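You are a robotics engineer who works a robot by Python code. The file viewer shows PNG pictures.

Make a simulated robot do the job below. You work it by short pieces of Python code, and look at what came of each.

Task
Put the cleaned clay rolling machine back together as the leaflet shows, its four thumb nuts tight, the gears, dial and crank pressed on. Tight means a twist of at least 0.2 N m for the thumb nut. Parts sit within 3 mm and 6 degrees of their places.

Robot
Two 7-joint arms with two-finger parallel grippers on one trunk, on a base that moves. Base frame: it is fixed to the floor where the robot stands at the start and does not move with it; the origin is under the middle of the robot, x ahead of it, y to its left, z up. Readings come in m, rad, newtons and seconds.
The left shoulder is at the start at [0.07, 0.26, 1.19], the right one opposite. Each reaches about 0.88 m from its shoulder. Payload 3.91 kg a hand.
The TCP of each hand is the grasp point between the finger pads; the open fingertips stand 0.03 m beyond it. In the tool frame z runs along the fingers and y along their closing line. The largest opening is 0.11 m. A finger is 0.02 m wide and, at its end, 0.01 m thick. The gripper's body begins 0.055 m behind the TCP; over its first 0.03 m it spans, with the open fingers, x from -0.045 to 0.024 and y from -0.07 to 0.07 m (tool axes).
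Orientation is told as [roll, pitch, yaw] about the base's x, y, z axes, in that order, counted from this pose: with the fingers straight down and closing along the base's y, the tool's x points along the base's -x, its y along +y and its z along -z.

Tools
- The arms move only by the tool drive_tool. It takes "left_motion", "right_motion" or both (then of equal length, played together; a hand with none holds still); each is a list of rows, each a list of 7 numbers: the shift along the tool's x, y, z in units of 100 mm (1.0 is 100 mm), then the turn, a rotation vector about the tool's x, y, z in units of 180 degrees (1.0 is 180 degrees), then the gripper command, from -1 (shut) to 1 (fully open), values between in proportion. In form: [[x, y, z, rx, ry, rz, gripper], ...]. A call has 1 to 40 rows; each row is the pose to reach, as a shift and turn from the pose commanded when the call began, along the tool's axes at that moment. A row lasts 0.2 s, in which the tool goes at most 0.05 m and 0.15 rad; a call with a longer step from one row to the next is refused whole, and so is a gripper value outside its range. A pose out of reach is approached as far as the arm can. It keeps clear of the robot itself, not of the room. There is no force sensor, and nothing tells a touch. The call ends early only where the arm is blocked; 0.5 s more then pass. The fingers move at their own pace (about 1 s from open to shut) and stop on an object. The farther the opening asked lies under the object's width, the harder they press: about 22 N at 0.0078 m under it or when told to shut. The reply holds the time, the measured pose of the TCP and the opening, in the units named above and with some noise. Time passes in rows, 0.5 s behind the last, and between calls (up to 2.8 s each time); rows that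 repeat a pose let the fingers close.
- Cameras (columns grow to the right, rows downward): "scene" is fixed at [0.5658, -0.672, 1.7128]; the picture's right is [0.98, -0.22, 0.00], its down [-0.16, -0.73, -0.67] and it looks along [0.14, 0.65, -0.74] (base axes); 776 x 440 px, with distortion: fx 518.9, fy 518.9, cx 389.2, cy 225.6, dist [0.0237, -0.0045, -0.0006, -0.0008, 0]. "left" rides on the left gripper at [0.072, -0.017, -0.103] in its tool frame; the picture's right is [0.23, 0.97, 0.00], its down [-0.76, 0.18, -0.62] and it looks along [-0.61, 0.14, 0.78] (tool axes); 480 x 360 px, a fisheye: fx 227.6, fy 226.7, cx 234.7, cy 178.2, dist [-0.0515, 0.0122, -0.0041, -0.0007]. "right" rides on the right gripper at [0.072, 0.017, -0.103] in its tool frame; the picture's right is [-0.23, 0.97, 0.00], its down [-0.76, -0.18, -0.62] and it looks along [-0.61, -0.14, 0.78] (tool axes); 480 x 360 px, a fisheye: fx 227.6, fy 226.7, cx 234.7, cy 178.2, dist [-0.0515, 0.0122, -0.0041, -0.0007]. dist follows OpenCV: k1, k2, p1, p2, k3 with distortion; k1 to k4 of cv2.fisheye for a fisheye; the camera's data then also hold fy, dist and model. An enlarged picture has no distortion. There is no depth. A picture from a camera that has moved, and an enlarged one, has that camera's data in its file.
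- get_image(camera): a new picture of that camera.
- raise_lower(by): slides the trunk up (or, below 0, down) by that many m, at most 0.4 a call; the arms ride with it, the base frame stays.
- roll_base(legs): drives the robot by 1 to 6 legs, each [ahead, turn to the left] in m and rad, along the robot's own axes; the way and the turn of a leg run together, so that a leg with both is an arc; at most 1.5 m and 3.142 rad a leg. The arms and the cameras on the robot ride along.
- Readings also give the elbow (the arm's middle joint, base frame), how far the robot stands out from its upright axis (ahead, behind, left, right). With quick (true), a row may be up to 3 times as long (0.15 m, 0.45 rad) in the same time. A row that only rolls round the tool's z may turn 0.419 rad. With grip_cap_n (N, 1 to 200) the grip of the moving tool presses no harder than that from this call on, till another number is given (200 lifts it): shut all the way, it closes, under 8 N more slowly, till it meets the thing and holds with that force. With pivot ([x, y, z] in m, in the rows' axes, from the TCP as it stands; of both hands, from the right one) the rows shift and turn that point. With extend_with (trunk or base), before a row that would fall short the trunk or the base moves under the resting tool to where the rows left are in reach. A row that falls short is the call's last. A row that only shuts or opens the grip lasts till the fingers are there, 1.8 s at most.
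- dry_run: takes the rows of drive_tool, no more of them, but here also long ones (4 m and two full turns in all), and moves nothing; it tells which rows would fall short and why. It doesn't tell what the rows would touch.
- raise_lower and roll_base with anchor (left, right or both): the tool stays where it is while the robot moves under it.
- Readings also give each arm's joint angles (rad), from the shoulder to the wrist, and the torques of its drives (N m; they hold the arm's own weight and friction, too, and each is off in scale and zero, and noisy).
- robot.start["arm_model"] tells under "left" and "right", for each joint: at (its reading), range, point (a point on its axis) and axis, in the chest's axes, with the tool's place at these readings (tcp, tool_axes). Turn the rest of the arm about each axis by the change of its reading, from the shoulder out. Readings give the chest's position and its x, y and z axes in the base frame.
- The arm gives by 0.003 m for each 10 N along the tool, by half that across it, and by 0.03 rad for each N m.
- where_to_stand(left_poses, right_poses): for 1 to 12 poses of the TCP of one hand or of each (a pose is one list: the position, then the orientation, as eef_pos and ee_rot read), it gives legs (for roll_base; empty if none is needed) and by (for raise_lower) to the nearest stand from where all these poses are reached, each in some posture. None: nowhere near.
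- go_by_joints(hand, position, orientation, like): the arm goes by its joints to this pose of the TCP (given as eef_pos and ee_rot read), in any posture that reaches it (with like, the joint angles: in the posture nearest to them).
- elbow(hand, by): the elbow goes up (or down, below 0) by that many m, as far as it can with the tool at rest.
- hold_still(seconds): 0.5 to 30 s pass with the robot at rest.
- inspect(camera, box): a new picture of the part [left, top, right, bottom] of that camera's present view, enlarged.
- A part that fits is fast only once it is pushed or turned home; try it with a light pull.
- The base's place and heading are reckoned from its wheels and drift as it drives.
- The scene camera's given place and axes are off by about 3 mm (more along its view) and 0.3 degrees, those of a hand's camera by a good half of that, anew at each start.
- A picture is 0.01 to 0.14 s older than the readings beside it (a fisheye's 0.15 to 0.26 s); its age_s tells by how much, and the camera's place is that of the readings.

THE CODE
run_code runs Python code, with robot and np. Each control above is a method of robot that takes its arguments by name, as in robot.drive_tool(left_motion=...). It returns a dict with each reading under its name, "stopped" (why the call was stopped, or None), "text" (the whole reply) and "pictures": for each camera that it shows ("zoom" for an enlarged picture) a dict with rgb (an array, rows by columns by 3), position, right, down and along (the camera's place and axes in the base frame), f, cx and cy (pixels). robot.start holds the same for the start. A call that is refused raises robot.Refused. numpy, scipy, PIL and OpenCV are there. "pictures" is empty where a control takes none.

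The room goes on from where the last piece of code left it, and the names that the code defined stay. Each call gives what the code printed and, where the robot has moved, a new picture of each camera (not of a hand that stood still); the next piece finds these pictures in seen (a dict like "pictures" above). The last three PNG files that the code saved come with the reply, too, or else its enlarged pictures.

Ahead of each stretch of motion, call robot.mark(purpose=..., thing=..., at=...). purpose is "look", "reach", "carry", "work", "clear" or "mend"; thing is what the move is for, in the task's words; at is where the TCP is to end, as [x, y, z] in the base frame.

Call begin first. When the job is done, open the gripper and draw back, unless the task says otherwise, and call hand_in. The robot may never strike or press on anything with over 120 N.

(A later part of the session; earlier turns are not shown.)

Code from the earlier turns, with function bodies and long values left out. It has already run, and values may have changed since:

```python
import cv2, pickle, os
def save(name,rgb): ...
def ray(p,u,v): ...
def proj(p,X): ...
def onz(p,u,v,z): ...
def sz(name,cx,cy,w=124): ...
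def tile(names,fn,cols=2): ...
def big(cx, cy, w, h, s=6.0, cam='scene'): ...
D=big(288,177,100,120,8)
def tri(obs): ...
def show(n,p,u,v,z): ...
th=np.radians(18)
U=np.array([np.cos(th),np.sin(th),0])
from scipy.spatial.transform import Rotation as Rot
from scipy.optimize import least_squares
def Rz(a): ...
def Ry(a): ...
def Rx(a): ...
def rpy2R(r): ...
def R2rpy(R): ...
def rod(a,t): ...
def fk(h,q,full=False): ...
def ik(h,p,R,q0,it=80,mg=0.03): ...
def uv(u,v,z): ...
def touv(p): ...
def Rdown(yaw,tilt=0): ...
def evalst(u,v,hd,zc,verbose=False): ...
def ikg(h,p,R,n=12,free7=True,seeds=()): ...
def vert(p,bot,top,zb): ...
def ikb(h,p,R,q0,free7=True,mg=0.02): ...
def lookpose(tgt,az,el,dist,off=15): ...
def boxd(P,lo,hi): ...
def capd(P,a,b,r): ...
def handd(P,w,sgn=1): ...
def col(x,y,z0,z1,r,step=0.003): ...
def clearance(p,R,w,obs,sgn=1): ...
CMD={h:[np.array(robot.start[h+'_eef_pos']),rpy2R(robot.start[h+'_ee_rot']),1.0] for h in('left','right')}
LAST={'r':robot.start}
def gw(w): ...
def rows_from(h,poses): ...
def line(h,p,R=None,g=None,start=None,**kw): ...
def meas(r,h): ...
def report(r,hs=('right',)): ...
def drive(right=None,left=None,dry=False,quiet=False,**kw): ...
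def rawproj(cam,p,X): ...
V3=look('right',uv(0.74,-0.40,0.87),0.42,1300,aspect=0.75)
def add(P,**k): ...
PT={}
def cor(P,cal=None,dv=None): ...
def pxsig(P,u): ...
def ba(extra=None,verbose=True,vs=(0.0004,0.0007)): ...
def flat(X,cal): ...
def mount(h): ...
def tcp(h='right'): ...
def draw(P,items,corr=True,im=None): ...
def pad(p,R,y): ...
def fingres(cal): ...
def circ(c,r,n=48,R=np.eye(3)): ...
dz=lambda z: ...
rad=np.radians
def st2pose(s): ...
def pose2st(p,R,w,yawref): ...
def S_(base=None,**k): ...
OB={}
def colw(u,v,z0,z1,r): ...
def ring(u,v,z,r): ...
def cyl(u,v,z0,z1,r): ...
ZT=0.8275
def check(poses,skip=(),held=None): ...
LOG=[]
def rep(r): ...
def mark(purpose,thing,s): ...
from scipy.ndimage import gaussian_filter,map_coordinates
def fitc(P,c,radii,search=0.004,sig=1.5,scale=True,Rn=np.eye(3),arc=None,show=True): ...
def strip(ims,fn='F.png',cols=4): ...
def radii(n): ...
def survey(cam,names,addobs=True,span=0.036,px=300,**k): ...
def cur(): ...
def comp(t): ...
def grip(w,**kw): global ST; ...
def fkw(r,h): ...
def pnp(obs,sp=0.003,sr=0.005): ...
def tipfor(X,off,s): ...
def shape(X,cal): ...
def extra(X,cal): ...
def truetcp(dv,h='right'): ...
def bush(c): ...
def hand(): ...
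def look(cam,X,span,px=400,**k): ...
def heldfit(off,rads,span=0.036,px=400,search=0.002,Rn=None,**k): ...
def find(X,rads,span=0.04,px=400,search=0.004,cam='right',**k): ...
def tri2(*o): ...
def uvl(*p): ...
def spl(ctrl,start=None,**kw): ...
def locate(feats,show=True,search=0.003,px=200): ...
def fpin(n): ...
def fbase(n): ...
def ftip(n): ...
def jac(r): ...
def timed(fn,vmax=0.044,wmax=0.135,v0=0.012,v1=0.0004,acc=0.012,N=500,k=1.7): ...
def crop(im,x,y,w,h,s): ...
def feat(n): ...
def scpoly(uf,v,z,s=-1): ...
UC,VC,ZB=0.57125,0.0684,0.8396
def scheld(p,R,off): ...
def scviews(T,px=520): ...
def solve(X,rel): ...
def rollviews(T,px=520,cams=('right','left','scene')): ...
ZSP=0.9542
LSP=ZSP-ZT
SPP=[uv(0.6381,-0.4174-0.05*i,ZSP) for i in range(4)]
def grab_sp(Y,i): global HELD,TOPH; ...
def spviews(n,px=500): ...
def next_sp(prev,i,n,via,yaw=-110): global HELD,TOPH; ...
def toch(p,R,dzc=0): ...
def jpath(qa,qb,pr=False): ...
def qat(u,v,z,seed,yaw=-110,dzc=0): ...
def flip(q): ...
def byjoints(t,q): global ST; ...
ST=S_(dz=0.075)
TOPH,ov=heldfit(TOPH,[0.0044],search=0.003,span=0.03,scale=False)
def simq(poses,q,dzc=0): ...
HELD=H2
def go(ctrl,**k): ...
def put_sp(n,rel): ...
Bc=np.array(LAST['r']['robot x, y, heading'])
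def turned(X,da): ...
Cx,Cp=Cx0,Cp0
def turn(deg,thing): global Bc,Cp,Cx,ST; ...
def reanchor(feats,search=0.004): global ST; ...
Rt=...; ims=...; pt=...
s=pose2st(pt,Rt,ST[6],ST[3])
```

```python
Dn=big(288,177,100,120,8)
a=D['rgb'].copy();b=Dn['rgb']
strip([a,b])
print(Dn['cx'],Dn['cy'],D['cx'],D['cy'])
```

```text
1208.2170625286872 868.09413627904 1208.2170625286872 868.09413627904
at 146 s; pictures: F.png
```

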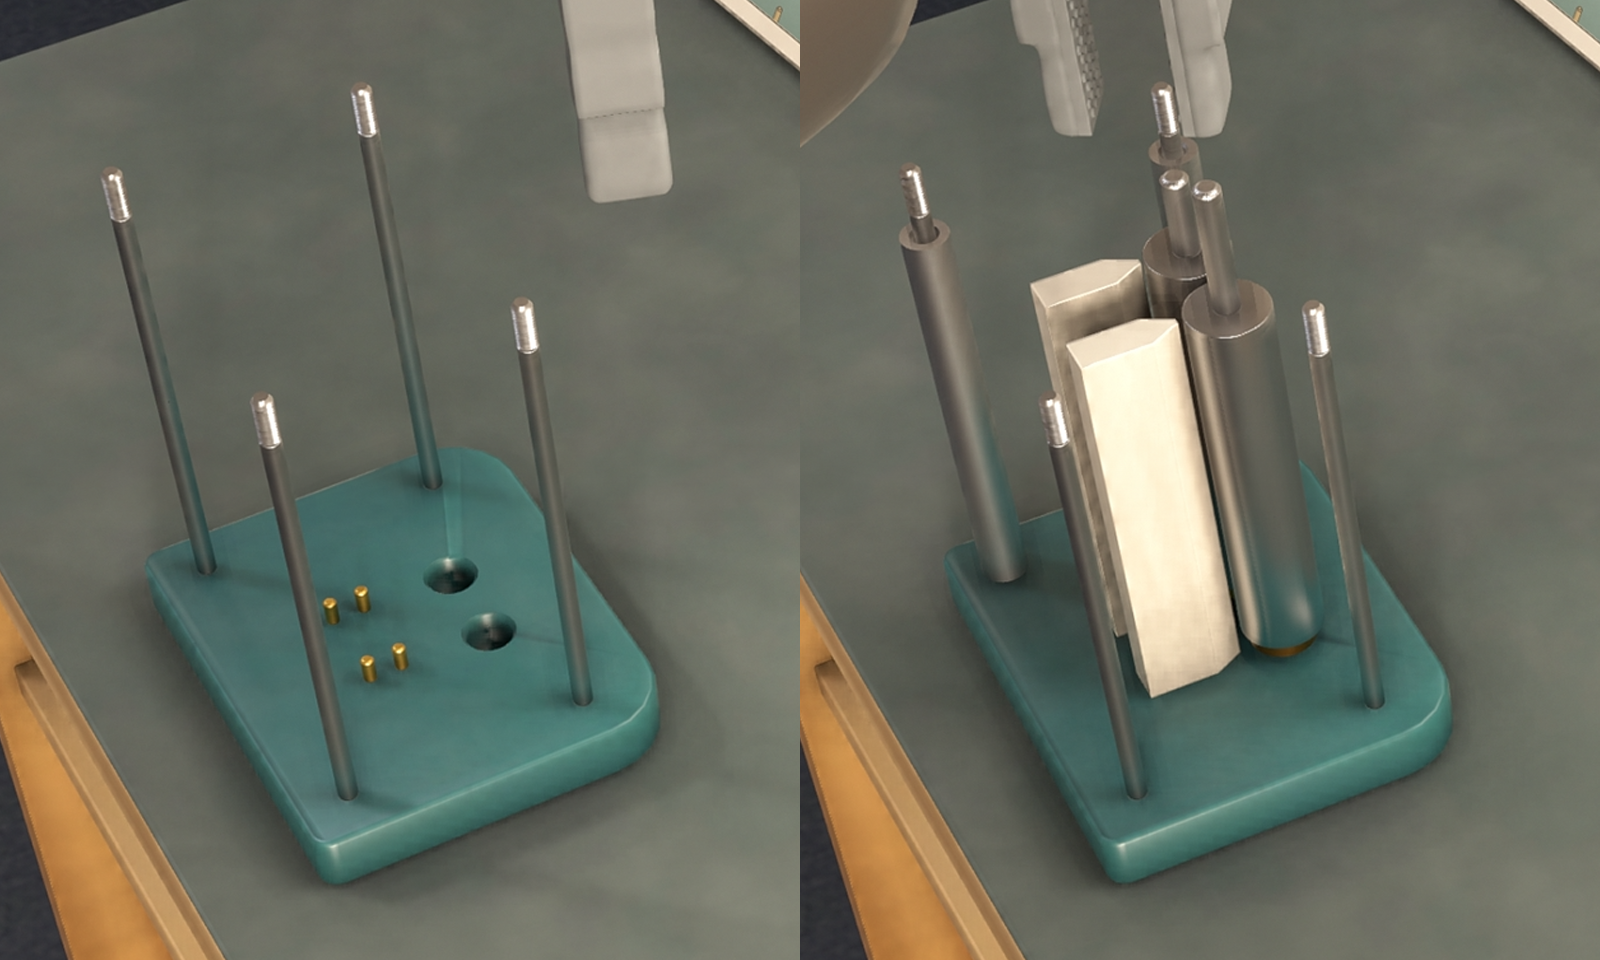

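```python
MM={'FL':(-.037,.054,.1507),'FR':(-.037,-.054,.1507),'BL':(.037,.054,.1507),'BR':(.037,-.054,.1507),'bL':(.025,.014,.0056),'bR':(.025,-.014,.0056)}
MP=np.array([UC,VC,0.0])
def mw(x,mp=None):
    mp=MP if mp is None else mp;return uv(mp[0],mp[1],ZB)+Rz(th+mp[2])@np.array(x,float)
def setmachine(mp):
    global MP
    MP=np.array(mp)
    for n in MM: PT[n]=mw(MM[n])
    for n in('FL','FR','BL','BR'):
        a=touv(PT[n]);OB[n]=colw(a[0],a[1],0.84,a[2]-0.002,0.003)
        if 's'+n in OB: OB['s'+n]=cyl(a[0],a[1],ZB,ZB+LSP,0.007)
    for k,n,t in(('rL','bL',0.987),('rR','bR',1.003)): a=touv(PT[n]);OB[k]=np.vstack([colw(a[0],a[1],0.96,t,0.004),cyl(a[0],a[1],0.846,0.9637,0.0125)])
    for k,y in(('scL',.014),('scR',-.014)): OB[k]=np.vstack([colw(*touv(mw((x,y,0)))[:2],ZB,0.96,0.006) for x in(-.013,-.003,.005)])
    print('machine',MP[:2],np.degrees(MP[2]))
so=[(Dn,'FL',(110,167)),(Dn,'FR',(248,397)),(Dn,'BL',(361,87)),(Dn,'BR',(513,305))]
s0={'FL':(111,171),'FR':(262,397),'BL':(361,87),'BR':(522,302)}
so=[(P,n,np.array(u)-np.array(s0[n])+proj(cor(P),mw(MM[n]))) for P,n,u in so]
f=least_squares(lambda mp:np.concatenate([proj(cor(P),mw(MM[n],mp))-u for P,n,u in so]),MP);print(f.fun);setmachine(f.x)
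pt,Rt,ims=locate([ftip(n) for n in('FL','BL','BR','FR')]+[(PT['nut3'],radii('nut1'),None,0.04)]+[(PT['ph1'],[0.008],None,0.03)])
s=pose2st(pt,Rt,ST[6],ST[3]);print(s,ST);strip(ims,cols=7)
```

```text
Traceback (most recent call last):
  File "code95", line 18, in <module>
    so=[(P,n,np.array(u)-np.array(s0[n])+proj(cor(P),mw(MM[n]))) for P,n,u in so]
                                              ~~~^^^
  File "code19", line 20, in cor
    cal=cal or CAL;raw=P['raw'];d=cal[P['cam']]
                       ~^^^^^^^
KeyError: 'raw'
at 146 s; pictures: none, as the robot has not moved
```

```python
so=[(D,n,np.array(u)-np.array(s0[n])+proj(cor(D),mw(MM[n]))) for P,n,u in so]
f=least_squares(lambda mp:np.concatenate([proj(cor(P),mw(MM[n],mp))-u for P,n,u in so]),MP);print(f.fun);setmachine(f.x)
pt,Rt,ims=locate([ftip(n) for n in('FL','BL','BR','FR')]+[(PT['nut3'],radii('nut1'),None,0.04)]+[(PT['ph1'],[0.008],None,0.03)])
s=pose2st(pt,Rt,ST[6],ST[3]);print(s,ST);strip(ims,cols=7)
```

```text
[-0.9138 -0.0205  0.9261 -0.6947  0.6674  0.0534 -0.6957  0.695 ]
machine [0.5699 0.0693] -1.591261572085838
true-cmd at tip [-1.76  0.84  3.  ] rot [ 1.8 -0.6 -5.9] res [1.5 1.1 1.2 1.9 1.2 0.7]
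[   0.5802    0.0455    1.043  -121.5981    0.1038    0.0243    0.022 ] [   0.5819    0.0447    1.04   -121.2604    0.       -0.        0.022 ]
at 146 s; pictures: F.png
```

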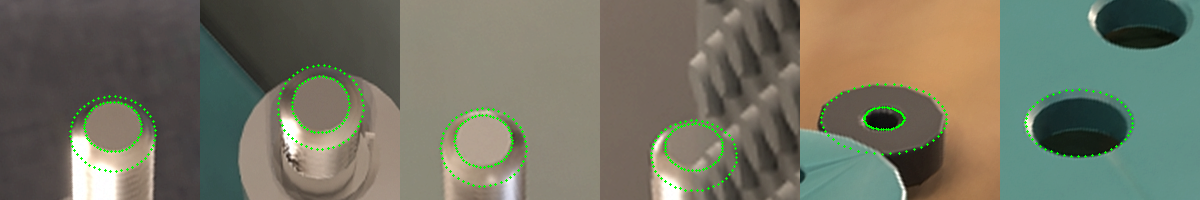

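```python
ST=S_(p=[0.5802,0.0455,1.0428],yaw=-121.55,tilt=0,roll=0);CMD['right']=list(st2pose(ST))
def reach_sp(i,up=False):
    y=touv(SPP[i-1]);gs=S_(p=[y[0],y[1],ZSP-0.026],yaw=-110,w=0.03);hv=S_(gs,z=ZSP+0.01)
    ctrl=([S_(z=1.01),S_(z=1.05)] if up else [])+[S_(u=0.64,v=-0.2,z=1.04,w=0.03),S_(gs,dv=0.02,z=0.995),hv]
    ps=spl(ctrl);check(ps);Q=simq(ps+spl([gs],start=hv),np.array(LAST['r']['right_joint angles']));print('maxJ2',Q[:,1].max(),np.round(Q[-1],2))
    rr=drive(right=ps+spl([gs],start=hv),dry=True);assert 'every row' in rr['text'] and Q[:,1].max()<1.46
    mark('reach',['first','second','third','fourth'][i-1]+' spacer',gs);go(ctrl,poses=ps)
    Y,ov=find(SPP[i-1],[0.007,0.0045],span=0.03,search=0.005);strip([ov]);return Y
Y=reach_sp(3)
```

```text
clear {'sp3': (11.5, 'tip')}
maxJ2 1.2701793622814632 [ 1.42  1.22 -2.22  1.91 -0.83 -0.28 -1.91  0.  ]
dry 21 every row is in reach
t 149.5 tip [ 0.6414 -0.5151  0.9609] ang [-109.66    0.08    0.29] w 0.0296 | err [ 3.3  2.3 -3.3] [0.34 0.08 0.29] | read-cam [-0.9 -1.6  0.7] chest 1.4208
   q [1.463, 1.274, -2.11, 1.974, -0.979, -0.264, -1.881] tq [10.98, 1.34, 5.35, 0.5, 0.24, -0.02, -0.08] elb [ 0.542 -0.685  1.388]
found [ 0.6363 -0.5195  0.9542] shift [-1.8 -2.1  0. ] scale 0.971
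at 150 s; pictures: scene, right, F.png
```

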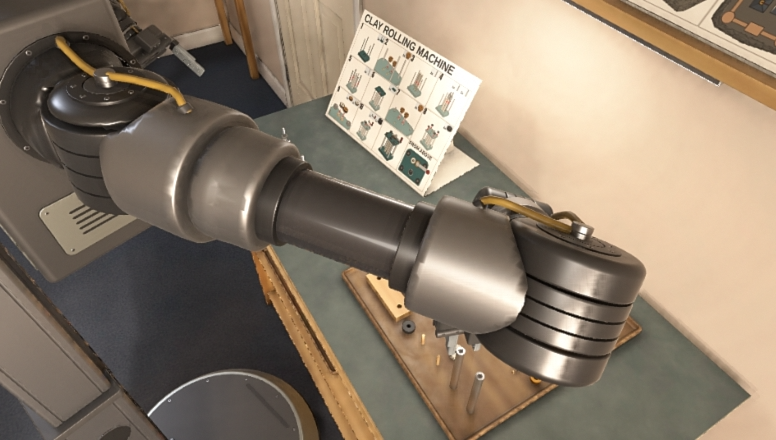

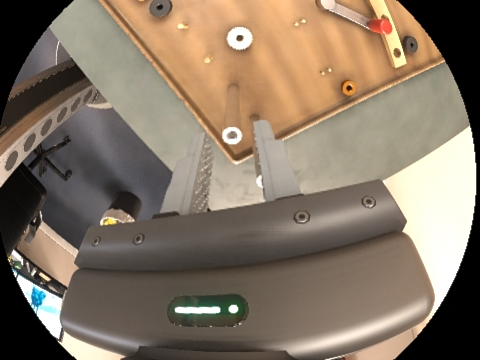

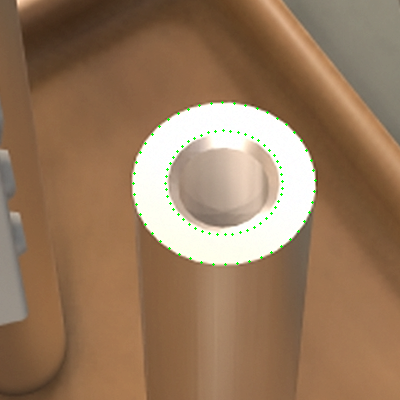

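```python
def roterr(t0,t1=1e9):
    E_=[]
    for r_,p_,R_,s_ in LOG:
        if t0<=r_['time']<=t1:
            Rc=st2pose(s_)[1];E_.append([touv(Rot.from_matrix(Rx_@Rc.T).as_rotvec()) for Rx_ in(R_,meas(r_,'right')[1])])
    return np.array(E_)
print(np.round(roterr(0,120).mean(0)*1000,1),np.round(roterr(129).mean(0)*1000,1),np.round(roterr(129).std(0)*1000,1))
d=roterr(129).mean((0,1));d[2]=0
p,R,_=st2pose(ST);ST=pose2st(p+dz(-0.002),Rot.from_rotvec(uv(*d)).as_matrix()@R,ST[6],ST[3]);CMD['right']=list(st2pose(ST));print(ST)
Y,ov=find(SPP[2],[0.007,0.0045],span=0.03,search=0.005)
def grab_sp(Y,i,n,via,yaw):
    global HELD,TOPH
    y=touv(Y);gs=S_(u=y[0],v=y[1],z=ZSP-0.026,tilt=0,roll=0)
    go([gs]);r=grip(0);p,R=hand();assert 0.011<r['right_gripper_width']<0.015
    TOPH,ov=heldfit(R.T@(uv(y[0],y[1],ZSP+0.001)-p),[0.0044],search=0.003,span=0.03,scale=False)
    HELD,ov2=heldfit(R.T@(uv(y[0],y[1],ZT+0.001)-p),[0.007],search=0.003,span=0.03,arc=(190,350),scale=False)
    OB.pop('sp%d'%i);strip([ov,ov2],'G.png')
    hv=tipfor(PT[n]+dz(0.007),HELD,S_(yaw=yaw))
    ctrl=[S_(dz=0.035),S_(dz=0.055),S_(u=0.65,v=-0.36,z=0.99),S_(hv,u=via[0],v=via[1],z=1.13),S_(hv,dz=0.028),hv]
    ps=spl(ctrl,v0=0.008);check(ps,held=(HELD+[0,0,-0.006],HELD+[0,0,-.11],0.007,0.014))
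    print([np.round(touv(a[0]-p)*1000) for a in ps[:4]])
    Q=simq(ps,np.array(r['right_joint angles']));print('maxJ2',Q[:,1].max())
    rr=drive(right=ps+spl([S_(hv,dz=-0.158)],start=hv),dry=True);assert 'every row' in rr['text'] and Q[:,1].max()<1.46
    return ctrl,ps,hv
ctrl,ps,hv=grab_sp(Y,3,'BR',(0.62,-0.12),-100)
```

```text
[[-0.3  0.5 -1.6]
 [-0.5  0.8 -1.8]] [[ 4.   1.8 -1. ]
 [ 3.2  2.6 -1.7]] [[2.1 1.5 3.3]
 [2.  1.5 3. ]]
[   0.638    -0.5173    0.9622 -110.0002    0.1505    0.1893    0.03  ]
found [ 0.6369 -0.5185  0.9542] shift [-1.2 -1.1  0. ] scale 0.962
t 150.7 tip [ 0.6397 -0.5156  0.9297] ang [-109.68   -0.      0.3 ] w 0.0296 | err [2.8 3.  1.5] [ 0.32 -0.    0.3 ] | read-cam [ 0.2 -0.4 -1.7] chest 1.4208
   q [1.368, 1.232, -2.122, 1.906, -0.874, -0.284, -1.92] tq [10.97, 3.68, 4.89, 0.64, 0.2, -0.02, -0.13] elb [ 0.553 -0.678  1.372]
t 151.5 tip [ 0.6395 -0.5161  0.9296] ang [-109.68   -0.05    0.31] w 0.0131 | err [2.6 2.4 1.4] [ 0.32 -0.05  0.31] | read-cam [ 0.2 -0.3 -1.9] chest 1.4208
   q [1.367, 1.232, -2.122, 1.906, -0.874, -0.286, -1.92] tq [11.98, 2.93, 5.06, 0.36, 0.2, 0.11, -0.04] elb [ 0.553 -0.678  1.372]
held [-1.5   0.39  3.  ] was [0. 0. 3.] scale 1
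held [  0.2    0.13 129.7 ] was [  0.    0.  129.7] scale 1
clear {'sp4': (25.9, 'fing'), 'BR': (5.3, 'held')}
[array([ 0., -0., 13.]), array([ 0.,  0., 37.]), array([ 2., 25., 54.]), array([ 6., 67., 58.])]
maxJ2 1.2897003163847152
dry 27 every row is in reach
at 152 s; pictures: scene, right, G.png
```

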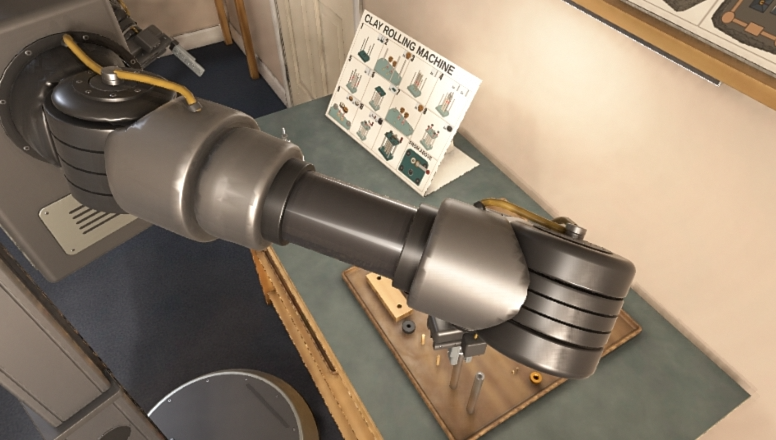

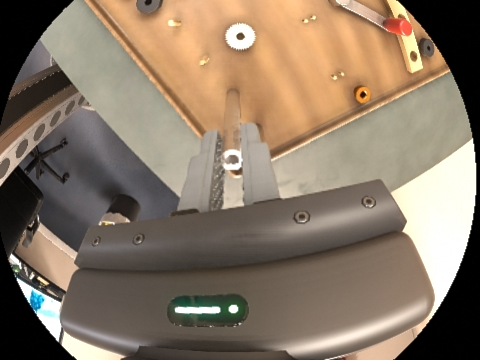

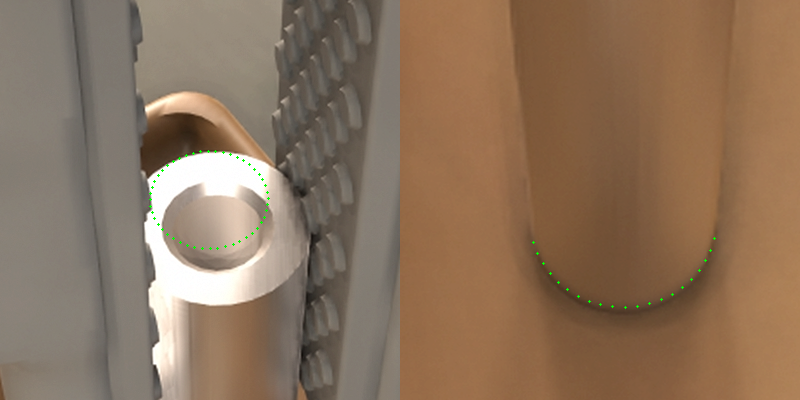

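```python
mark('carry','third spacer',S_(hv,dz=-0.158));r=go(ctrl,poses=ps);Ws=spviews('BR')
```

```text
t 155.5 tip [0.6053 0.0176 1.0948] ang [-99.52  -0.03   0.1 ] w 0.0131 | err [ 0.1  3.5 -2.2] [ 0.48 -0.03  0.1 ] | read-cam [-0.8 -1.8  0.3] chest 1.4207
   q [1.744, -0.138, -1.937, 1.585, -1.178, 0.168, -0.962] tq [20.86, 2.33, 6.68, -2.18, 0.2, -0.03, -0.01] elb [ 0.644 -0.202  1.476]
at 156 s; pictures: scene, right, F.png
```

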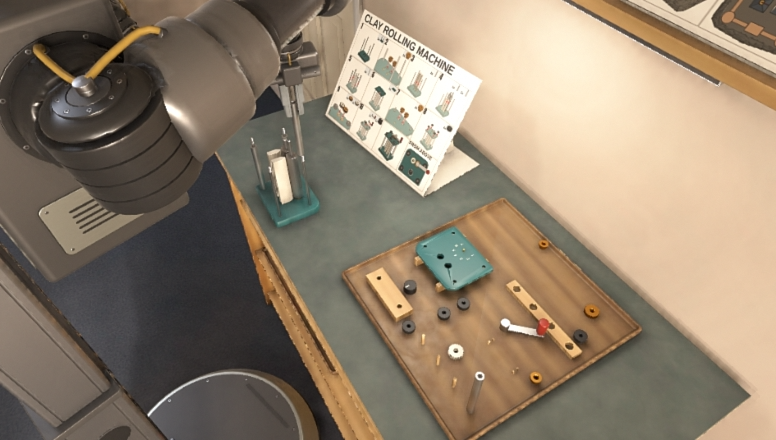

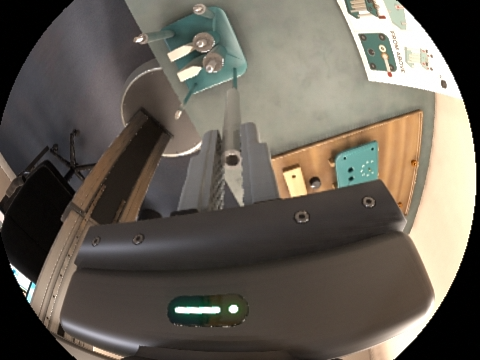

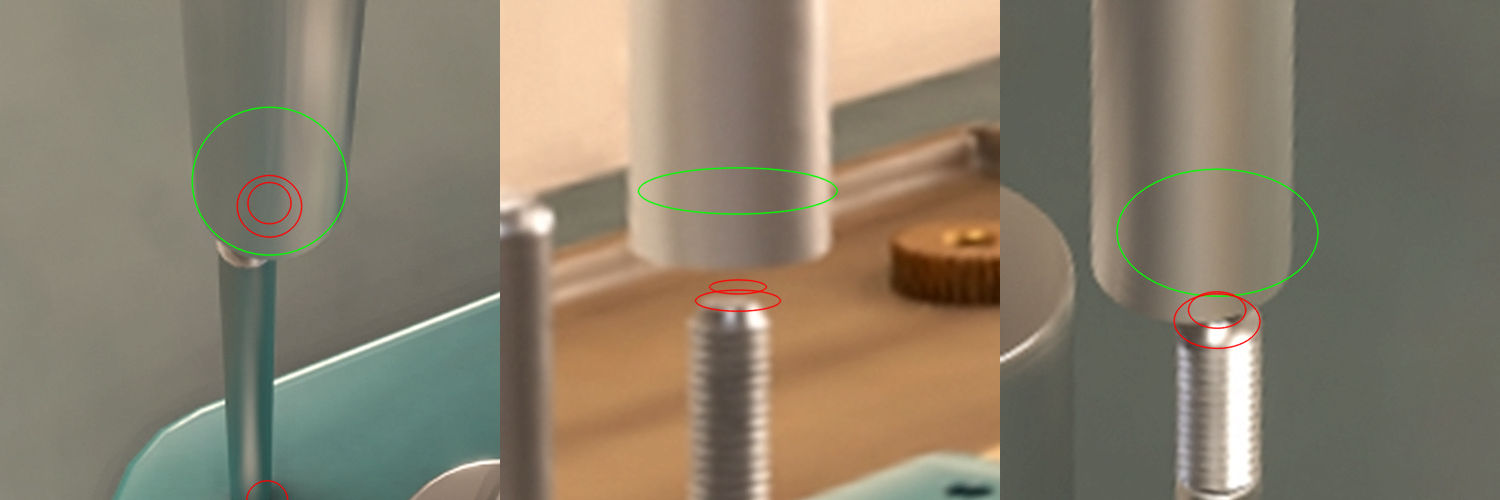

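```python
def edgec(P,X,r,search=0.004):
    """horizontal pixel offset of a vertical cylinder's centre line at X"""
    Q=cor(P);c=proj(Q,X);s=P['f']/np.linalg.norm(X-Q['position']);y=int(c[1])
    im=gaussian_filter(P['rgb'][max(0,y-12):y+13].astype(float).mean(0),(1.2,0));g=np.linalg.norm(np.gradient(im,axis=0),axis=1)
    ds=np.arange(-search*s,search*s,0.25);xs=np.arange(len(g))
    sc=np.sqrt(np.interp(c[0]+ds-r*s,xs,g))+np.sqrt(np.interp(c[0]+ds+r*s,xs,g));d=ds[sc.argmax()]
    return d/s,(c[0]+d-r*s,c[0]+d+r*s,y)
def lean(n):
    p,R=hand();X=p+R@HELD;rows=[];b=[];ims=[]
    for cam in('left','scene'):
        ds=[]
        for h in(0.012,0.085):
            P=look(cam,X+dz(h),0.03,260);d,(x0,x1,y)=edgec(P,X+dz(h),0.007);ds.append(d);im=P['rgb'].copy()
            for x in(x0,x1): cv2.line(im,(int(x),y-15),(int(x),y+15),(0,255,0),1)
            ims.append(im)
        rows.append(touv(cor(P)['right'])[:2]);b.append((ds[1]-ds[0])/0.073);print(cam,np.round(np.array(ds)*1000,2))
    t=np.linalg.solve(np.array(rows),np.array(b));print('lean of the top (u,v) deg',np.degrees(t));strip(ims);return t
t=lean('BR')
p,R=hand();Xh=solve(p+R@HELD,[(Ws[0],(23,None)),(Ws[1],(-1,37)),(Ws[2],(-27,24))]);print(touv(Xh-PT['BR'])*1000)
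```

```text
left [-1.88 -0.77]
scene [-1.76 -1.67]
lean of the top (u,v) deg [-0.2872 -1.0615]
d [-1.42  1.48 -2.47] res [-0.19  0.31  0.27  0.06 -0.37]
[-1.4188  1.4784  4.5339]
at 156 s; pictures: F.png
```

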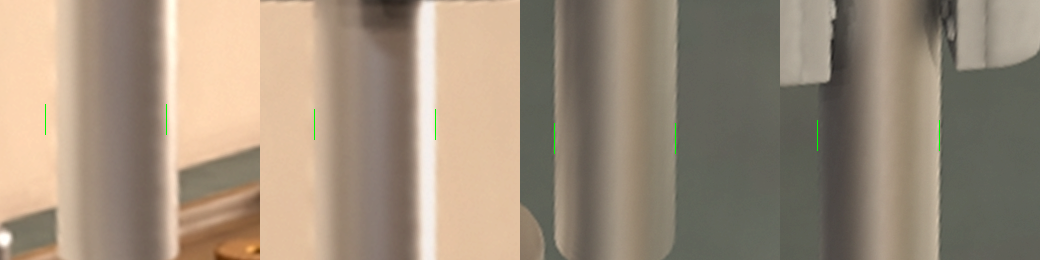

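```python
r=put_sp('BR',[(Ws[0],(23,None)),(Ws[1],(-1,37)),(Ws[2],(-27,24))])
```

```text
d [-1.42  1.48 -2.47] res [-0.19  0.31  0.27  0.06 -0.37]
held-target [-1.4188  1.4784  4.5339]
dry 12 every row is in reach
t 158.1 tip [0.6043 0.0155 0.9413] ang [-99.49  -0.1    0.12] w 0.013 | err [-2.3  2.9 -0. ] [ 0.51 -0.1   0.12] | read-cam [ 1.6  0.1 -1. ] chest 1.4242
   q [1.45, -0.204, -2.15, 1.333, -1.005, 0.01, -1.11] tq [19.99, -0.9, 5.09, -1.41, 0.24, -0.13, -0.1] elb [ 0.629 -0.183  1.363]
at 158 s; pictures: scene, right, F.png
```

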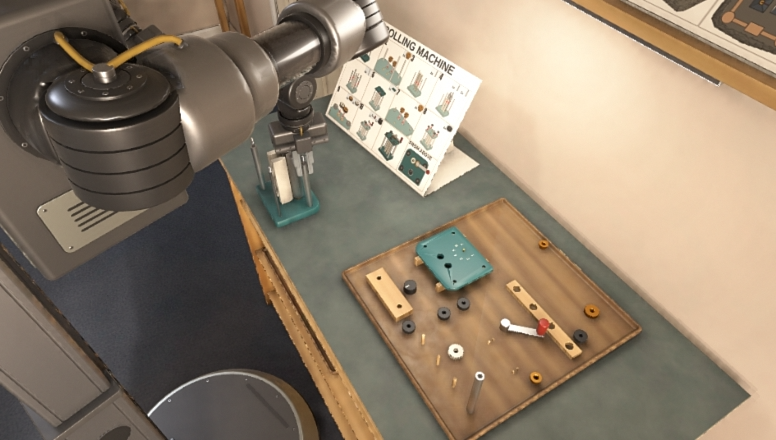

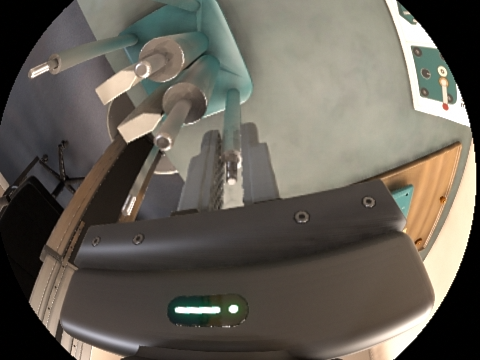

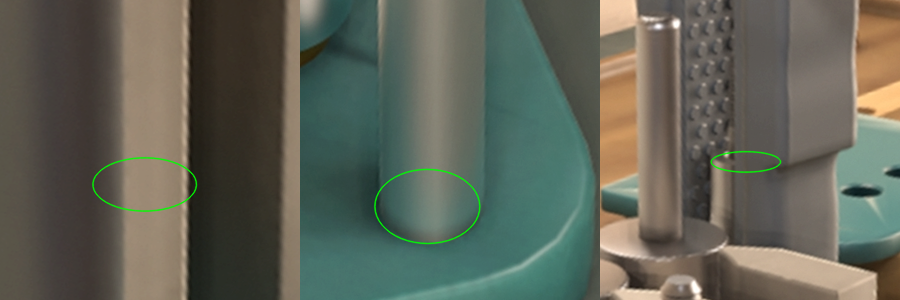

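```python
a=touv(PT['BR']);OB['sBR']=cyl(a[0],a[1],ZB,ZB+LSP,0.007)
mark('clear','third spacer',S_(z=1.02));grip(0.021)
Y=reach_sp(4,up=True)
```

```text
t 158.6 tip [0.6052 0.0147 0.9381] ang [-99.55   0.03   0.07] w 0.0207 | err [-1.4  2.1 -3.2] [0.45 0.03 0.07] | read-cam [ 0.4 -0.9  1.8] chest 1.4241
   q [1.447, -0.204, -2.152, 1.332, -1.002, 0.009, -1.114] tq [21.01, -0.91, 5.75, -1.28, 0.17, -0.02, -0.03] elb [ 0.631 -0.184  1.363]
clear {'BR': (6.0, 'fing'), 'scR': (23.2, 'fing'), 'rR': (16.1, 'fing'), 'sBR': (2.0, 'tip'), 'sp4': (11.5, 'tip')}
maxJ2 1.3508727046814775 [ 1.56  1.28 -2.42  1.84 -0.74 -0.21 -2.03  0.  ]
dry 24 every row is in reach
t 162.9 tip [ 0.6405 -0.5638  0.9653] ang [-109.49   -0.18   -0.08] w 0.03 | err [2.4 3.6 1.1] [ 0.51 -0.18 -0.08] | read-cam [-0.2 -1.4 -1.8] chest 1.4241
   q [1.52, 1.367, -2.185, 1.908, -0.939, -0.218, -2.039] tq [9.6, 1.28, 5.33, -0.04, 0.26, -0.03, -0.11] elb [ 0.517 -0.705  1.401]
found [ 0.6372 -0.5684  0.9542] shift [-0.9 -1.   0. ] scale 0.968
at 163 s; pictures: scene, right, F.png
```

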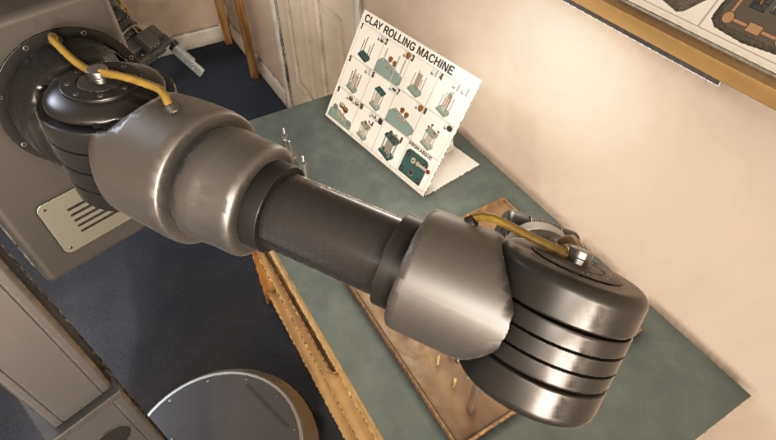

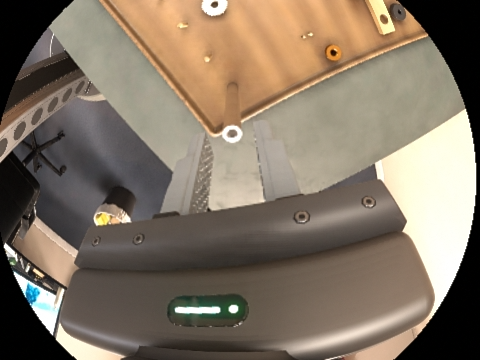

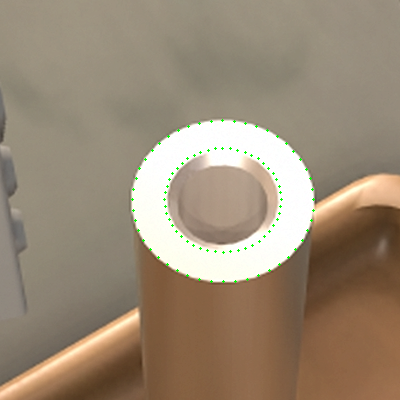

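```python
ctrl,ps,hv=grab_sp(Y,4,'FR',(0.54,-0.12),-110)
assert abs(HELD[0])<0.003 and abs(HELD[1])<0.002
hv=S_(hv,d=[0.0012,-0.0012,0.002]);ctrl[-2]=S_(hv,dz=0.028);ctrl[-1]=hv
mark('carry','fourth spacer',S_(hv,dz=-0.158));r=go(ctrl,v0=0.008);Ws=spviews('FR')
```

```text
t 164.1 tip [ 0.6406 -0.5652  0.9285] ang [-109.5    -0.14   -0.15] w 0.03 | err [3.3 3.2 0.3] [ 0.5  -0.14 -0.15] | read-cam [-0.3 -1.1  0.3] chest 1.4242
   q [1.347, 1.325, -2.112, 1.831, -0.841, -0.236, -2.077] tq [10.11, 4.43, 4.92, 0.6, 0.23, -0.02, -0.08] elb [ 0.524 -0.701  1.384]
t 164.6 tip [ 0.6405 -0.5652  0.9283] ang [-109.5    -0.14   -0.14] w 0.0127 | err [3.3 3.2 0.1] [ 0.5  -0.14 -0.14] | read-cam [-0.3 -1.1  0.3] chest 1.4242
   q [1.347, 1.325, -2.112, 1.831, -0.841, -0.236, -2.077] tq [9.91, 3.61, 5.14, -0.12, 0.2, 0.03, -0.07] elb [ 0.524 -0.701  1.384]
held [-0.1   1.05  3.  ] was [0. 0. 3.] scale 1
held [ -0.28  -0.85 129.7 ] was [  0.    0.  129.7] scale 1
clear {'FR': (5.3, 'held')}
[array([ 0.,  0., 14.]), array([ 0.,  0., 39.]), array([ 2., 29., 54.]), array([ 4., 72., 57.])]
maxJ2 1.3972546183310555
dry 28 every row is in reach
t 168.9 tip [0.5307 0.0197 1.099 ] ang [-109.6    -0.16    0.27] w 0.0126 | err [-2.8  4.5 -0. ] [ 0.4  -0.16  0.27] | read-cam [ 0.7 -2.1 -0.8] chest 1.4239
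   q [1.733, -0.201, -1.88, 1.765, -1.206, 0.096, -0.555] tq [18.95, 2.35, 6.9, -1.55, 0.19, -0.03, -0.02] elb [ 0.635 -0.179  1.476]
at 169 s; pictures: scene, right, G.png, F.png
```

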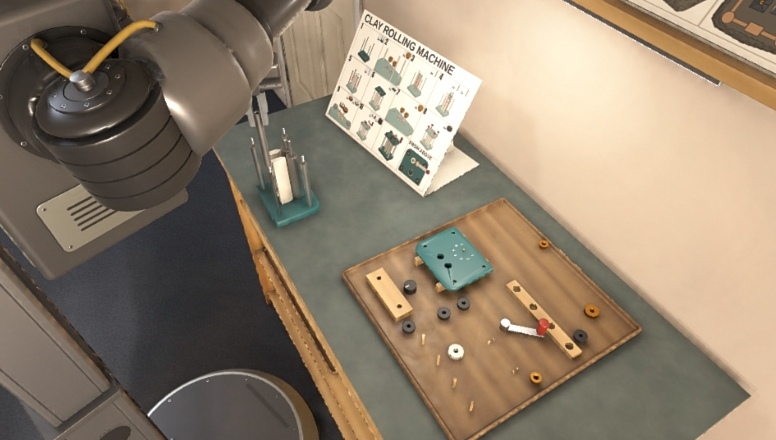

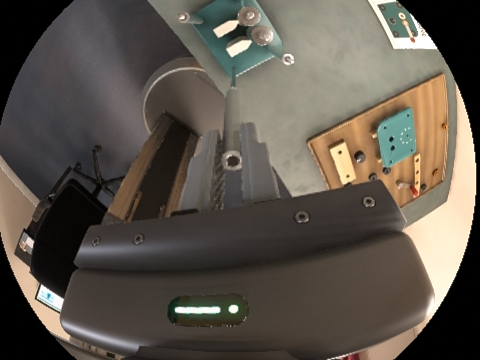

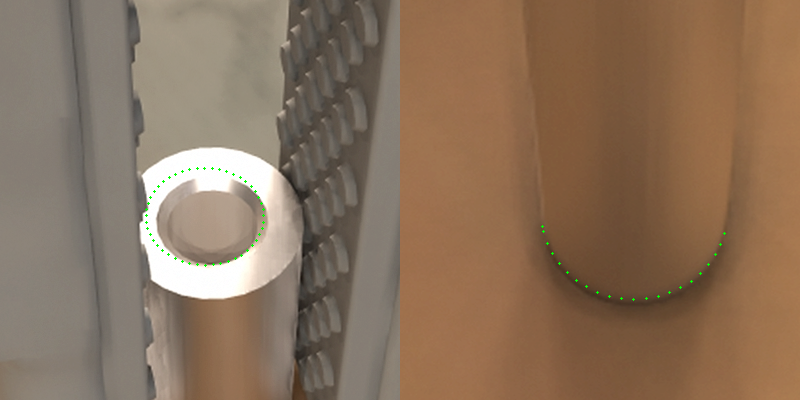

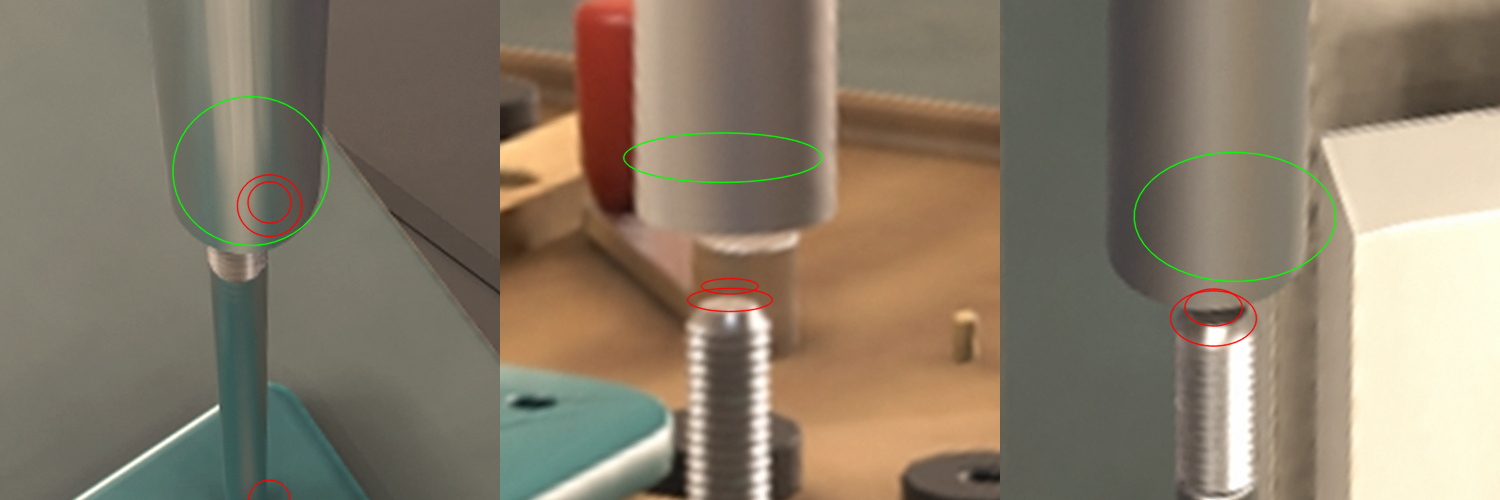

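```python
r=put_sp('FR',[(Ws[0],(25,None)),(Ws[1],(14,33)),(Ws[2],(-28,24))])
PC=(PT['pl1']+PT['pl2']+PT['pl3']+PT['pl4'])/4;print(touv(PC),touv(PT['pin']))
pc=touv(PC)
def plate(c,z,s=-1,x0=-0.052,x1=0.064,y=0.072): return uvl(*[(c[0]+s*a,c[1]+b,z) for a,b in((x0,y),(x0,-y),(x1,-y),(x1,y),(x0,y))])
W1=look('scene',PC,0.2,800,aspect=0.8);W2=look('left',PC,0.2,800,aspect=0.8)
it=[plate(pc,pc[2]),(plate(pc,pc[2]-0.008),(255,0,0))]
strip([draw(W1,it),draw(V3,it)[335:975,0:800]],'G.png')
```

```text
d [-1.81  0.88 -2.18] res [-0.24  0.18  0.19 -0.04 -0.27]
held-target [-0.613  -0.315   6.8182]
dry 13 every row is in reach
t 171.8 tip [0.5318 0.0179 0.9409] ang [-109.42   -0.1     0.22] w 0.0126 | err [-2.3  2.4 -0.1] [ 0.58 -0.1   0.22] | read-cam [ 0.2 -1.4  0.4] chest 1.424
   q [1.381, -0.232, -2.047, 1.487, -1.124, -0.145, -0.782] tq [16.78, -0.94, 4.51, -0.49, -0.11, -0.01, 0.01] elb [ 0.621 -0.174  1.339]
[ 0.7977 -0.2918  0.8546] [ 0.8228 -0.2918  0.8622]
at 172 s; pictures: scene, right, F.png, G.png
```

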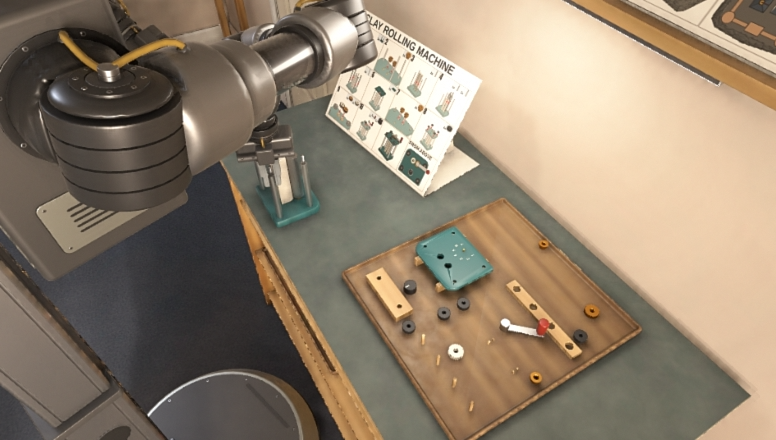

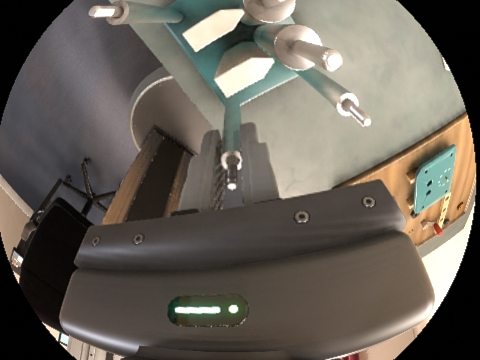

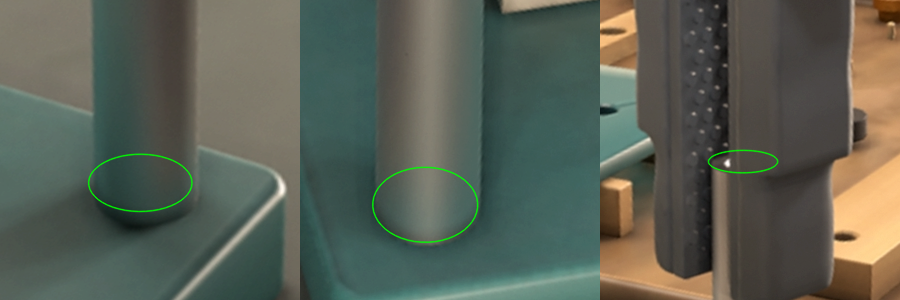

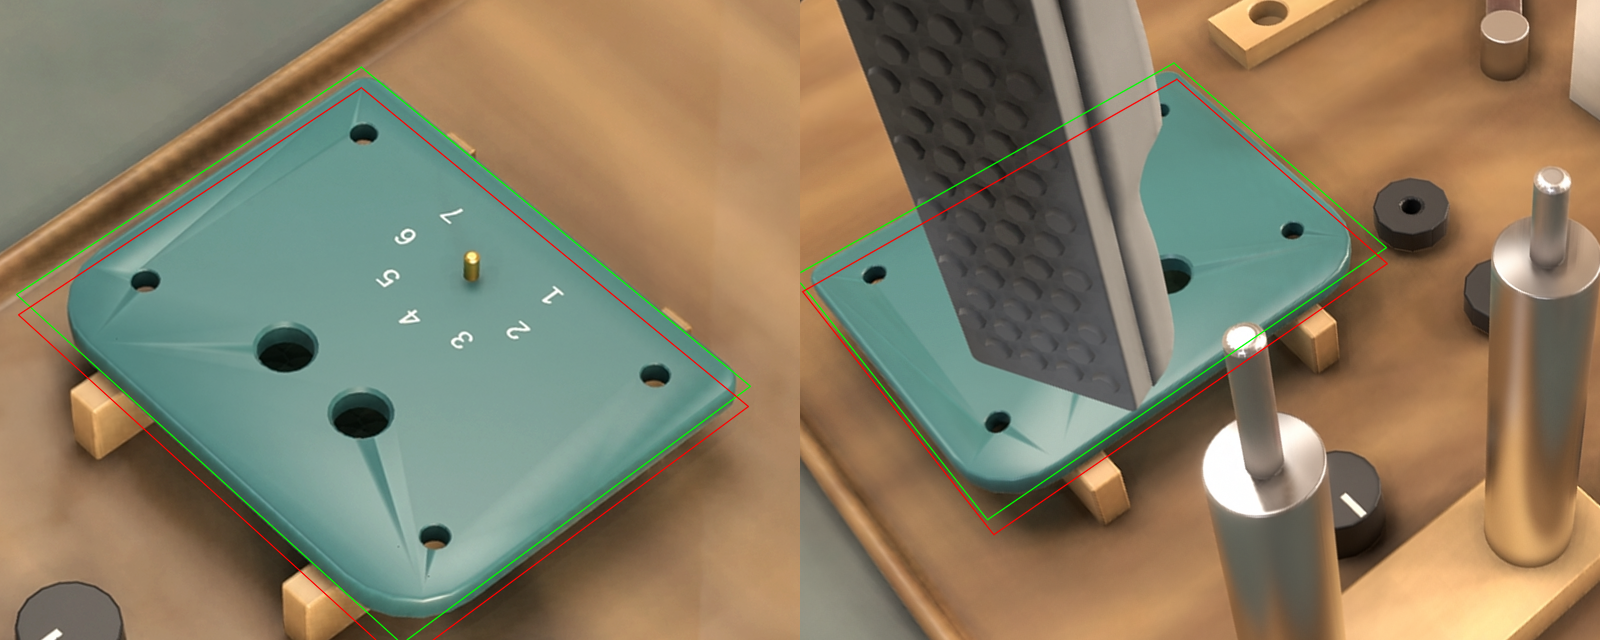

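```python
a=touv(PT['FR']);OB['sFR']=cyl(a[0],a[1],ZB,ZB+LSP,0.007)
mark('clear','fourth spacer',S_(z=1.02));grip(0.021)
gp=S_(p=[0.7805,-0.2918,0.8484],yaw=-90,tilt=0,roll=-8,w=0.106);hv=S_(gp,dz=0.025)
ctrl=[S_(z=1.01),S_(z=1.05),S_(u=0.62,v=-0.12,z=1.05,w=0.05),S_(hv,z=0.98),hv]
ps=spl(ctrl);check(ps);rr=drive(right=ps+spl([gp],start=hv),dry=True);assert 'every row' in rr['text']
mark('reach','top plate',gp);r=go(ctrl,poses=ps)
def fpl(n): return (PT[n],[0.0082,(0.0072,-0.001)],None,0.028) if n[1]=='h' else (PT[n],[0.0042,(0.0034,-0.0008)],None,0.018)
pt,Rt,ims=locate([fpl(n) for n in('pl1','pl2','pl3','pl4','ph1','ph2')]+[fpin('pin')],search=0.004)
p,R=pt,Rt
W=look('scene',uv(0.78,-0.2918,0.865),0.15,700,aspect=0.6)
strip(ims,cols=7);save('G.png',draw(W,[pad(p,R,0.053),pad(p,R,-0.053)]))
```

```text
t 172.9 tip [0.5327 0.017  0.9391] ang [-109.46   -0.1     0.2 ] w 0.0206 | err [-1.4  1.6 -1.9] [ 0.54 -0.1   0.2 ] | read-cam [-0.8 -0.5  0.5] chest 1.4235
   q [1.377, -0.232, -2.049, 1.485, -1.122, -0.147, -0.782] tq [19.39, -2.28, 6.34, -0.13, 0.17, 0.03, -0.06] elb [ 0.621 -0.174  1.343]
clear {'FR': (4.6, 'fing'), 'scR': (29.0, 'fing'), 'sFR': (0.6, 'tip'), 'plate': (8.8, 'tip')}
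dry 21 every row is in reach
t 176.8 tip [ 0.7833 -0.2882  0.8722] ang [-89.87  -0.18  -8.  ] w 0.1062 | err [ 2.8  3.6 -1.2] [ 0.13 -0.18 -0.  ] | read-cam [-1.6 -0.8 -0.4] chest 1.422
   q [1.321, 0.525, -2.142, 1.389, -0.799, -0.225, -1.97] tq [20.89, 1.12, 5.09, -1.0, 0.36, 0.05, -0.09] elb [ 0.678 -0.45   1.323]
true-cmd at tip [0.49 2.1  0.17] rot [-3.1  1.1  0.7] res [0.2 0.7 0.8 1.  0.9 0.1 1.9]
at 177 s; pictures: scene, right, F.png, G.png
```

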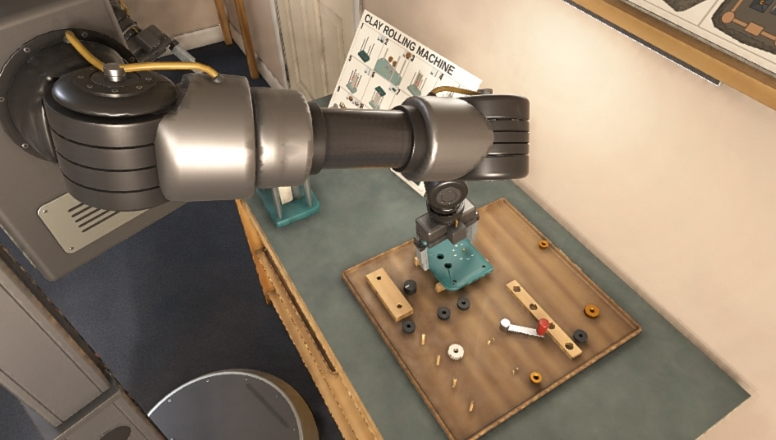

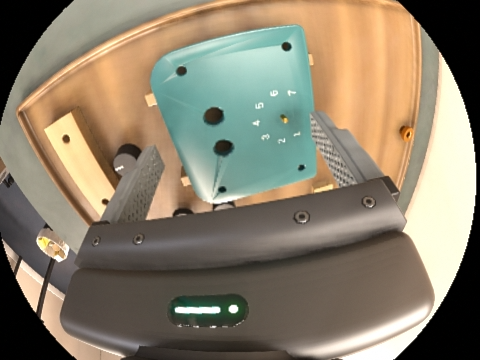

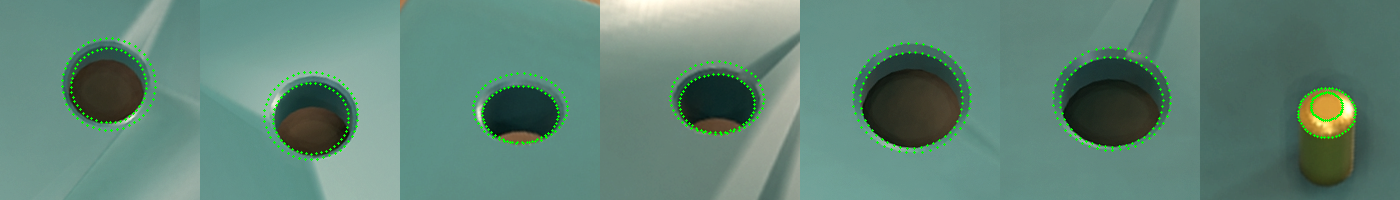

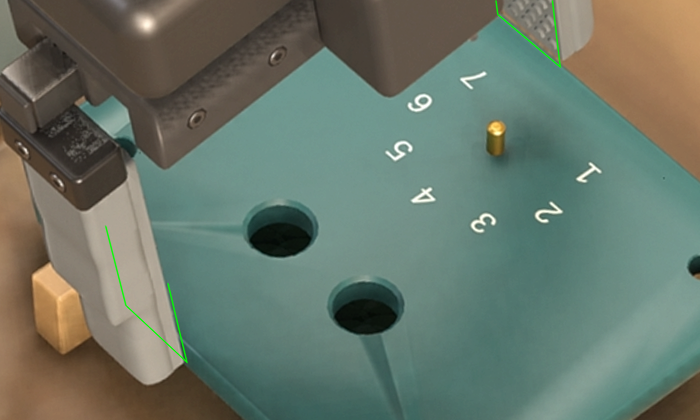

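```python
g2=S_(gp,z=0.849,d=[-0.0005,-0.0021,-0.0002])
r=go([g2])
PLF=[fpl(n) for n in('pl1','pl2','pl3','pl4','ph1','ph2')]
pt,Rt,ims=locate(PLF+[fpin('pin')],search=0.003)
print(pose2st(pt,Rt,0,-90))
W1=look('right',PT['pin']+U*0.005,0.04,450);W2=look('right',uv(0.731,-0.2918,0.85),0.04,450);W3=look('scene',PT['pin']+U*0.005,0.04,450)
strip([W1['rgb'],W2['rgb'],W3['rgb']])
```

```text
t 177.9 tip [ 0.7805 -0.2907  0.848 ] ang [-89.73  -0.21  -7.87] w 0.1062 | err [ 0.5  3.2 -0.8] [ 0.27 -0.21  0.13] | read-cam [-0.5 -0.4  0.1] chest 1.4221
   q [1.272, 0.504, -2.15, 1.319, -0.756, -0.216, -2.004] tq [21.2, 2.14, 4.81, -0.55, 0.34, -0.12, -0.01] elb [ 0.671 -0.445  1.305]
true-cmd at tip [1.45 1.32 1.01] rot [-4.4  3.4  0.1] res [0.4 0.7 0.8 1.4 1.6 0.3 2. ]
[  0.7814  -0.2926   0.8498 -89.9923  -0.2548  -7.8028   0.    ]
at 178 s; pictures: scene, right, F.png
```

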